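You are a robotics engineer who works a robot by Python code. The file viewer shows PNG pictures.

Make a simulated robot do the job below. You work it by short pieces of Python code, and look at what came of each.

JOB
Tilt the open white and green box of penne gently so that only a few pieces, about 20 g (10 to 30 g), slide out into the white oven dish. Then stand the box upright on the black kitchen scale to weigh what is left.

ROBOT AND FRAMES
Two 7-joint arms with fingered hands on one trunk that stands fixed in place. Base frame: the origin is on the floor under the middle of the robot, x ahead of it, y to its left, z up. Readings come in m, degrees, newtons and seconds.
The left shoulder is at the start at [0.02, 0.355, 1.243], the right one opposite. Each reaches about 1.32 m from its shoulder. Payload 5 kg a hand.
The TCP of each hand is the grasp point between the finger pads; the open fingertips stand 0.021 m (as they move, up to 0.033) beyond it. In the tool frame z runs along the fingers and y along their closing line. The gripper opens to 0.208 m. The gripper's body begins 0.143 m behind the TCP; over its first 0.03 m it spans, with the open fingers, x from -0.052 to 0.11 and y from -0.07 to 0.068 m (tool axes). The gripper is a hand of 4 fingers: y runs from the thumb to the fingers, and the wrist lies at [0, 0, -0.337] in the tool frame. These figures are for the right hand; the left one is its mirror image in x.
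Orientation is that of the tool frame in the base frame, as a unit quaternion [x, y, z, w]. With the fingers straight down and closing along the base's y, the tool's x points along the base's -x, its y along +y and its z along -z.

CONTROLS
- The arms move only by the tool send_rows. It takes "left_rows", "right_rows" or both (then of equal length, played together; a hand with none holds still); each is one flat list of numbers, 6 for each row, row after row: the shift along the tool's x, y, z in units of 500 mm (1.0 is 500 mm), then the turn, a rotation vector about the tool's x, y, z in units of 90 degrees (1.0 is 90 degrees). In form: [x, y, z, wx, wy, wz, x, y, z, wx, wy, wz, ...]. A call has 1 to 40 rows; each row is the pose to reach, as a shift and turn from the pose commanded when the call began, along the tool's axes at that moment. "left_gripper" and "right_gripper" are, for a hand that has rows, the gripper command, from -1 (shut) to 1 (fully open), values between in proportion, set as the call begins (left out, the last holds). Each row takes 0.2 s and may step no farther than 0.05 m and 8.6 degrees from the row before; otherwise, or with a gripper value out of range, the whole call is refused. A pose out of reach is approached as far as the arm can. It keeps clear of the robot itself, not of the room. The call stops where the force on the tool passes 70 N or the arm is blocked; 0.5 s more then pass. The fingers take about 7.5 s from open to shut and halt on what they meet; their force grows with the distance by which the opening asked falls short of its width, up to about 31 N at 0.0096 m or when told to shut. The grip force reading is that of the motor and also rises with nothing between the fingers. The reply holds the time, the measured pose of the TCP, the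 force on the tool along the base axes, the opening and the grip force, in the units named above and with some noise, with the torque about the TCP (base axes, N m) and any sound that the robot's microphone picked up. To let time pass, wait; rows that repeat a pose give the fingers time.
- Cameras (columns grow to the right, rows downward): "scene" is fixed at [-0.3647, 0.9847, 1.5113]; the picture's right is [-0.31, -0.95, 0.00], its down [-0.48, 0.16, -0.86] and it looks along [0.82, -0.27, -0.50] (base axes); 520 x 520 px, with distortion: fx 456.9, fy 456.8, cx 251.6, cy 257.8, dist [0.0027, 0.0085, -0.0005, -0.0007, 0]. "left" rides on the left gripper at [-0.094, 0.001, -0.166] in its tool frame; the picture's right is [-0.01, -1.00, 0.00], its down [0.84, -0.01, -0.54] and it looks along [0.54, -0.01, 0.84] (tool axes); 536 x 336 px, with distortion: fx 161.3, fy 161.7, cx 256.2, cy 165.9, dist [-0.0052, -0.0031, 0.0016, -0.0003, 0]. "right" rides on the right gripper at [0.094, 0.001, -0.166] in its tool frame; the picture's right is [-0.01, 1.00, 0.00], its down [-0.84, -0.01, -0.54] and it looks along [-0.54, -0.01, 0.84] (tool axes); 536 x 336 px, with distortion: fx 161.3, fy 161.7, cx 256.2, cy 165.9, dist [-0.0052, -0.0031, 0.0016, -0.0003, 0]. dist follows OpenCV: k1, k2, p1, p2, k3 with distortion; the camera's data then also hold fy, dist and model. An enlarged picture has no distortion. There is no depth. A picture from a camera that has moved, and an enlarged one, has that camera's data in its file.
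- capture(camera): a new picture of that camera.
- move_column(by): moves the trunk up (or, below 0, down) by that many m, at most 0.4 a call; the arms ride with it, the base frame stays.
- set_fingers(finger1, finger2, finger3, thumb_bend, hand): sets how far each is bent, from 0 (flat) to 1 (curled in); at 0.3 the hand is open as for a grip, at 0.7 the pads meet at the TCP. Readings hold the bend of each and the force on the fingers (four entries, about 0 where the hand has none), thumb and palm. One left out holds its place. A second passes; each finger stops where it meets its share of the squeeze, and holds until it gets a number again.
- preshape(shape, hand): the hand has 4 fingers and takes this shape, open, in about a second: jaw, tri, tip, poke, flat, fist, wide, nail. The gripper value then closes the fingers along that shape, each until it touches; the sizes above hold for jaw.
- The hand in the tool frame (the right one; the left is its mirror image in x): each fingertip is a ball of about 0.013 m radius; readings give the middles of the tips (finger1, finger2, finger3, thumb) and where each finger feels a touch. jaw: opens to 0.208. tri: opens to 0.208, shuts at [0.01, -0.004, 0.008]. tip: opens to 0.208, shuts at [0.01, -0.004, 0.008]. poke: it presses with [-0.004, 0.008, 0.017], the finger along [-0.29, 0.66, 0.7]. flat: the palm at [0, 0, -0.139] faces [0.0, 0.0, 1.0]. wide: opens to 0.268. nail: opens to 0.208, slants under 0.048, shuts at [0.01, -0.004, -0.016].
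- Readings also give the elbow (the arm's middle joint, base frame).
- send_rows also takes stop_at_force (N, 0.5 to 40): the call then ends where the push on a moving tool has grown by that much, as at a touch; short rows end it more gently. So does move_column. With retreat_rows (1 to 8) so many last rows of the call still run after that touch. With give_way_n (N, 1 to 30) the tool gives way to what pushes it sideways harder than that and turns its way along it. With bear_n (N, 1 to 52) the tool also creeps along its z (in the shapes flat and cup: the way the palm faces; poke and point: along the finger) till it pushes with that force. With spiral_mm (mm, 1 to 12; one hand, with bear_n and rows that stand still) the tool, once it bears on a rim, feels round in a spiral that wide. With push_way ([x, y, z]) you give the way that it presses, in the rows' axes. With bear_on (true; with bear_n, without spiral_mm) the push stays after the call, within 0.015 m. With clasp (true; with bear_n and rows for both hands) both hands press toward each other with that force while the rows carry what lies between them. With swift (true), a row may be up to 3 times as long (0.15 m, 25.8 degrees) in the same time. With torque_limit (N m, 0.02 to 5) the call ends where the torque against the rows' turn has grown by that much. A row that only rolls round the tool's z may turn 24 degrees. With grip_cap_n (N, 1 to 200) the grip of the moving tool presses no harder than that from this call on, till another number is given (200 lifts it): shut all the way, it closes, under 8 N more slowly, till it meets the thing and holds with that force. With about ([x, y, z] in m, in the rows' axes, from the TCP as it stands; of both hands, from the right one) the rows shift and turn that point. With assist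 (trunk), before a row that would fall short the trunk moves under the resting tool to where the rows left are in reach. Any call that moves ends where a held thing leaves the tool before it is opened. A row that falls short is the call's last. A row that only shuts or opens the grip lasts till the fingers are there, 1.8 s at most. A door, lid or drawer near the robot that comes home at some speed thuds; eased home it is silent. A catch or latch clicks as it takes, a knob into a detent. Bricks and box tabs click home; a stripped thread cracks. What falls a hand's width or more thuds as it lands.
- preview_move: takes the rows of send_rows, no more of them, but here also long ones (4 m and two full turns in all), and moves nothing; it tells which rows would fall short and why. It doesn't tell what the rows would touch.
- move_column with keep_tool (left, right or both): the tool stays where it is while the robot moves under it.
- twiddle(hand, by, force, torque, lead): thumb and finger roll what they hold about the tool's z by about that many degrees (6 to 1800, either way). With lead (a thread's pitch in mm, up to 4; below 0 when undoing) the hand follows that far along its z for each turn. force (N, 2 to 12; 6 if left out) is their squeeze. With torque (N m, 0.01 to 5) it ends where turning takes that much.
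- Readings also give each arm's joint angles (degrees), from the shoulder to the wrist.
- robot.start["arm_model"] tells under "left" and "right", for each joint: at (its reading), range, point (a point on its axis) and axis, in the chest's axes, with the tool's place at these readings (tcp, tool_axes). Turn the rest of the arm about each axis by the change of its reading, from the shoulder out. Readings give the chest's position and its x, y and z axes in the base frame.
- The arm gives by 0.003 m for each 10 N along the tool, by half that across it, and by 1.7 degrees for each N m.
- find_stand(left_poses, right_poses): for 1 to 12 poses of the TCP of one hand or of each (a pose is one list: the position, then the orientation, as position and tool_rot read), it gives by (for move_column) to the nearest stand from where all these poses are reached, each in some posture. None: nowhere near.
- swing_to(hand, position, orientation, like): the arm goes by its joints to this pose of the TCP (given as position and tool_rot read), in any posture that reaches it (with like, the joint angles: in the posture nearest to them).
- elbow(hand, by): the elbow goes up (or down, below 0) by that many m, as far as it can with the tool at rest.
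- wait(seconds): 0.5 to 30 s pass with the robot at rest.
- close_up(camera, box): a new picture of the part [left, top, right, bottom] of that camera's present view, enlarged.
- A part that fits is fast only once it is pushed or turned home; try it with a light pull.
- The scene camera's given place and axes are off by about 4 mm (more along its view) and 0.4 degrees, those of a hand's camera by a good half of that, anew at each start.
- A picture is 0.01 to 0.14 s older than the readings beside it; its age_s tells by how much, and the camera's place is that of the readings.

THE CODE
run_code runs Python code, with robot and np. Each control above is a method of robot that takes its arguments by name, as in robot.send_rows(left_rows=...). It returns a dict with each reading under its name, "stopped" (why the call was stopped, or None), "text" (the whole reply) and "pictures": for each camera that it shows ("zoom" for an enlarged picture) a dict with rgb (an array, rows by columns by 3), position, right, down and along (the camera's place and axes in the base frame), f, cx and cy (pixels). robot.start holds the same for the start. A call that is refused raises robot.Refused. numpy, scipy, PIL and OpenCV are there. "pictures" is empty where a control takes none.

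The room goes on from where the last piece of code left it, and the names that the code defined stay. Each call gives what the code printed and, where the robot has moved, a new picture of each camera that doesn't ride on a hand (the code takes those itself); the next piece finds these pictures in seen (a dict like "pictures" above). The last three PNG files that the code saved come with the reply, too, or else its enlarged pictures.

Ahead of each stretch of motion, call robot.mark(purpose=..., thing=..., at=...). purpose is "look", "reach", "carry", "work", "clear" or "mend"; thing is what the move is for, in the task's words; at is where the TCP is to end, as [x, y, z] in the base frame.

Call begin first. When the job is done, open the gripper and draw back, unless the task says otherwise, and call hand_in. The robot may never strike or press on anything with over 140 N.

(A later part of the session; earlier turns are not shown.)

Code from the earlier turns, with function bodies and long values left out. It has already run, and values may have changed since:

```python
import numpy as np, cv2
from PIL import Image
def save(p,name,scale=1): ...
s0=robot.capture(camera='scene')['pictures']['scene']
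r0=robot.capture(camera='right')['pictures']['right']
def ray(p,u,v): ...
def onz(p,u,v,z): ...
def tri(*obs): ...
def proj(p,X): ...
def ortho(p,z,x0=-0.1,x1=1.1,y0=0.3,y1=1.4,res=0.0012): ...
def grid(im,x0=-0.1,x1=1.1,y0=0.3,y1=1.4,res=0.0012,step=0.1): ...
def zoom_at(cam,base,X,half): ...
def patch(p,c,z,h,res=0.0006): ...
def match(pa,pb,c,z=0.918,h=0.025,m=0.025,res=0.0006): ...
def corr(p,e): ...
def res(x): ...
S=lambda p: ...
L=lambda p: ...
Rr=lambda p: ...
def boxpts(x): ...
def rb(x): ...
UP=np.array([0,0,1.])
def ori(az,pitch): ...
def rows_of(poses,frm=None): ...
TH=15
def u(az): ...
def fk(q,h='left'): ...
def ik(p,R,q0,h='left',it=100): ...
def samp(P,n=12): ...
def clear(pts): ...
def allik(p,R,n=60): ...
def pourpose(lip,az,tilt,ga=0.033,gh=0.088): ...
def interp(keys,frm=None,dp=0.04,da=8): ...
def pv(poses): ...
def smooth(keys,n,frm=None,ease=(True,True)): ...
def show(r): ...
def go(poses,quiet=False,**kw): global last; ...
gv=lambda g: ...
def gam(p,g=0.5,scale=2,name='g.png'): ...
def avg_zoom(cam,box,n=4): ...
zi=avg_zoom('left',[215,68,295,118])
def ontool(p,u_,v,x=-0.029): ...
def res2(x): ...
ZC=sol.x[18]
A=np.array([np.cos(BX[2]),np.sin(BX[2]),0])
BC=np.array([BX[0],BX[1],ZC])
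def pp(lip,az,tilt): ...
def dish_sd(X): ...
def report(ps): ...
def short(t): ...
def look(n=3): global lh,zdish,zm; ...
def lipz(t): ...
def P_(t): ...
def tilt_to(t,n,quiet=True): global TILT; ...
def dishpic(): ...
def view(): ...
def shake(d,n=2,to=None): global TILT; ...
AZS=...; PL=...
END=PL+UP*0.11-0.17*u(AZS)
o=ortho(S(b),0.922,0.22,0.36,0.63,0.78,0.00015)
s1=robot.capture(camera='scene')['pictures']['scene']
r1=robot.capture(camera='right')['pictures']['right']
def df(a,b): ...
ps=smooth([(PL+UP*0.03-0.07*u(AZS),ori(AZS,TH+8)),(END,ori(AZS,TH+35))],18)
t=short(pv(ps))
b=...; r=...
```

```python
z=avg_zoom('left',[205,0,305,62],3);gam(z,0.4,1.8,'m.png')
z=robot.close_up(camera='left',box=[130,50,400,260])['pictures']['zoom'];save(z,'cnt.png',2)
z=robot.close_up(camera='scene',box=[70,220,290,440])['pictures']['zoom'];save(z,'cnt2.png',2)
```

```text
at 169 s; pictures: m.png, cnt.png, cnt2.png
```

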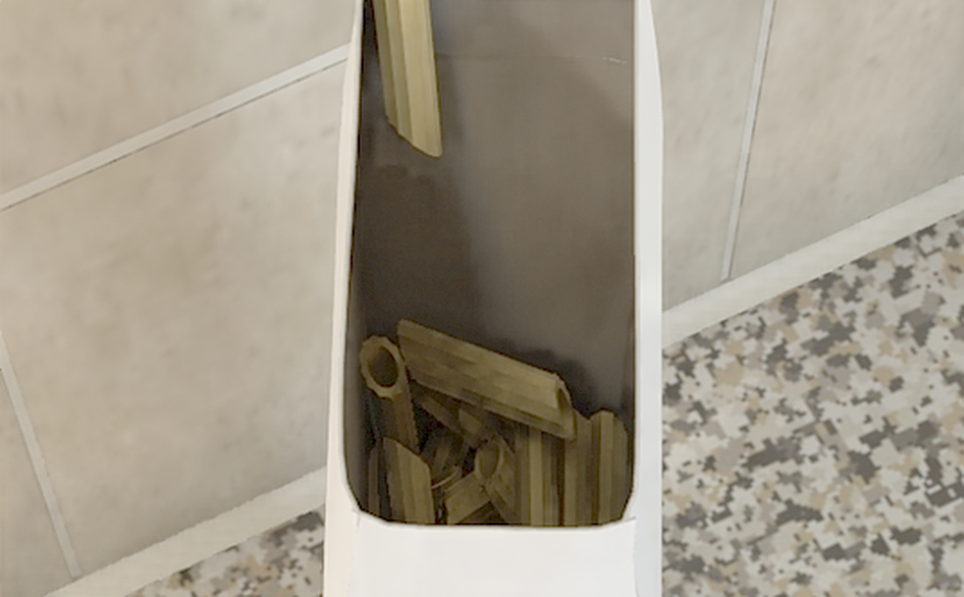

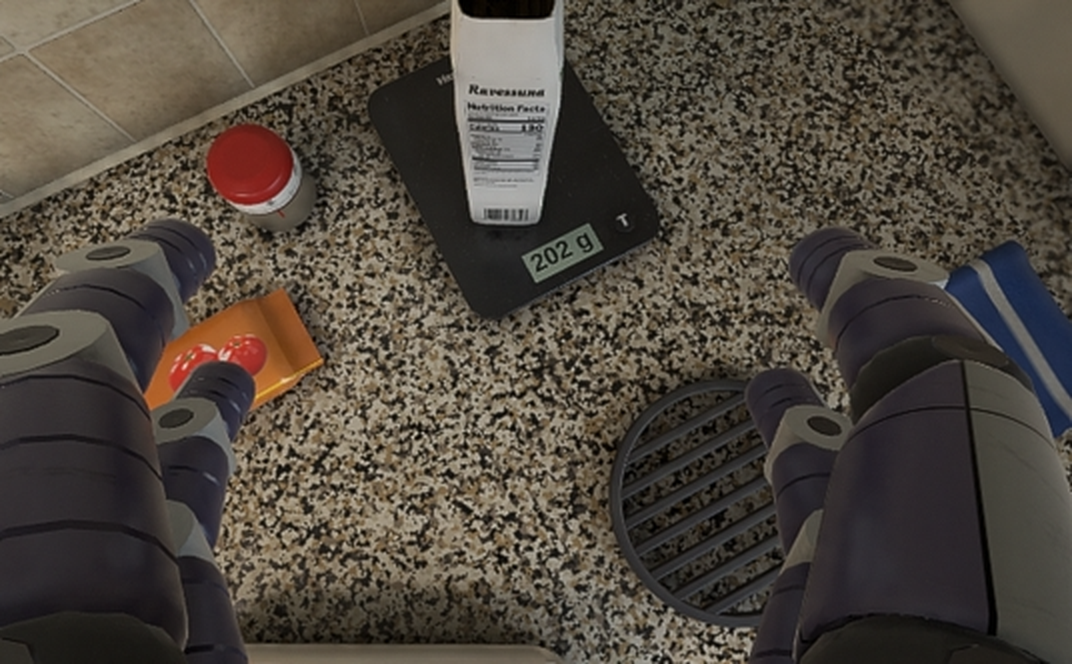

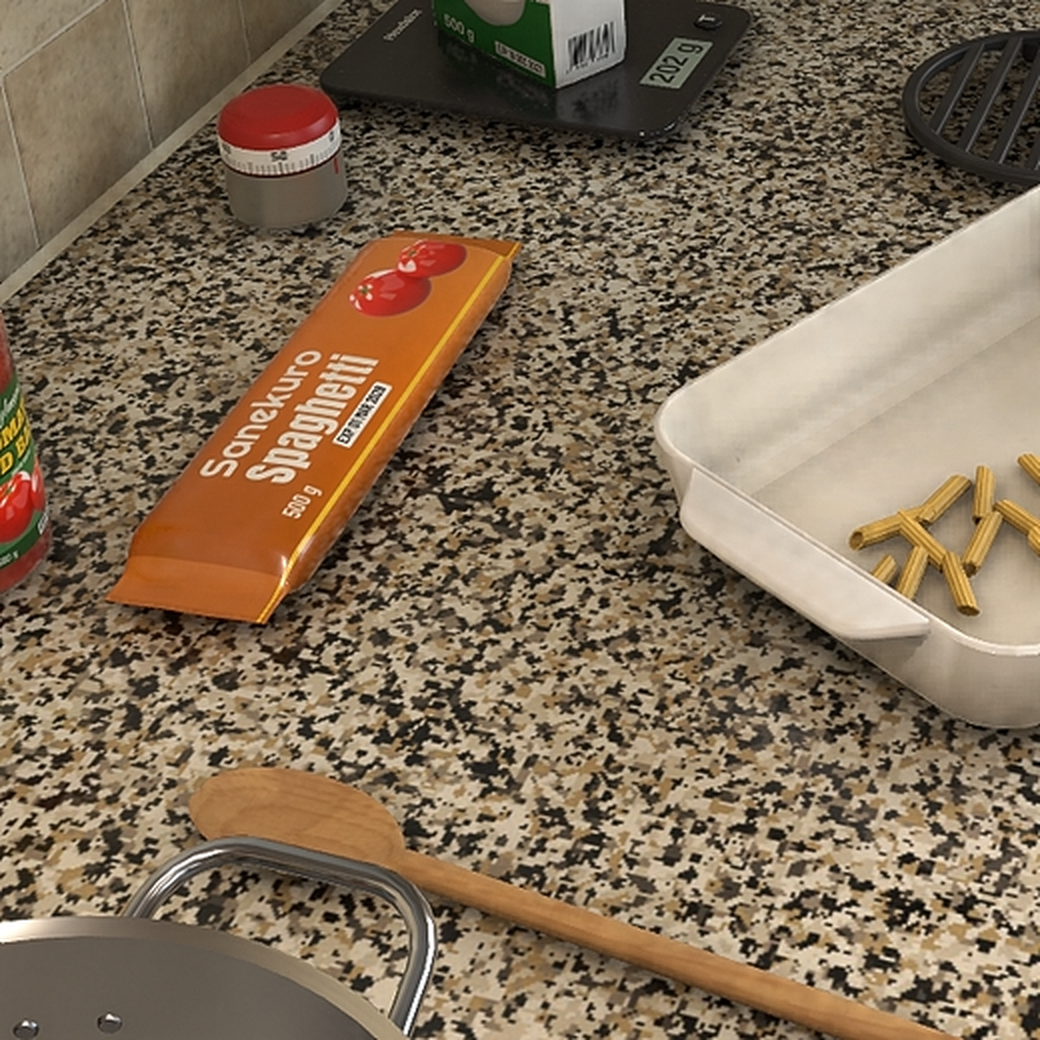

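Request:
hand_in()

```text
Handed in.
```

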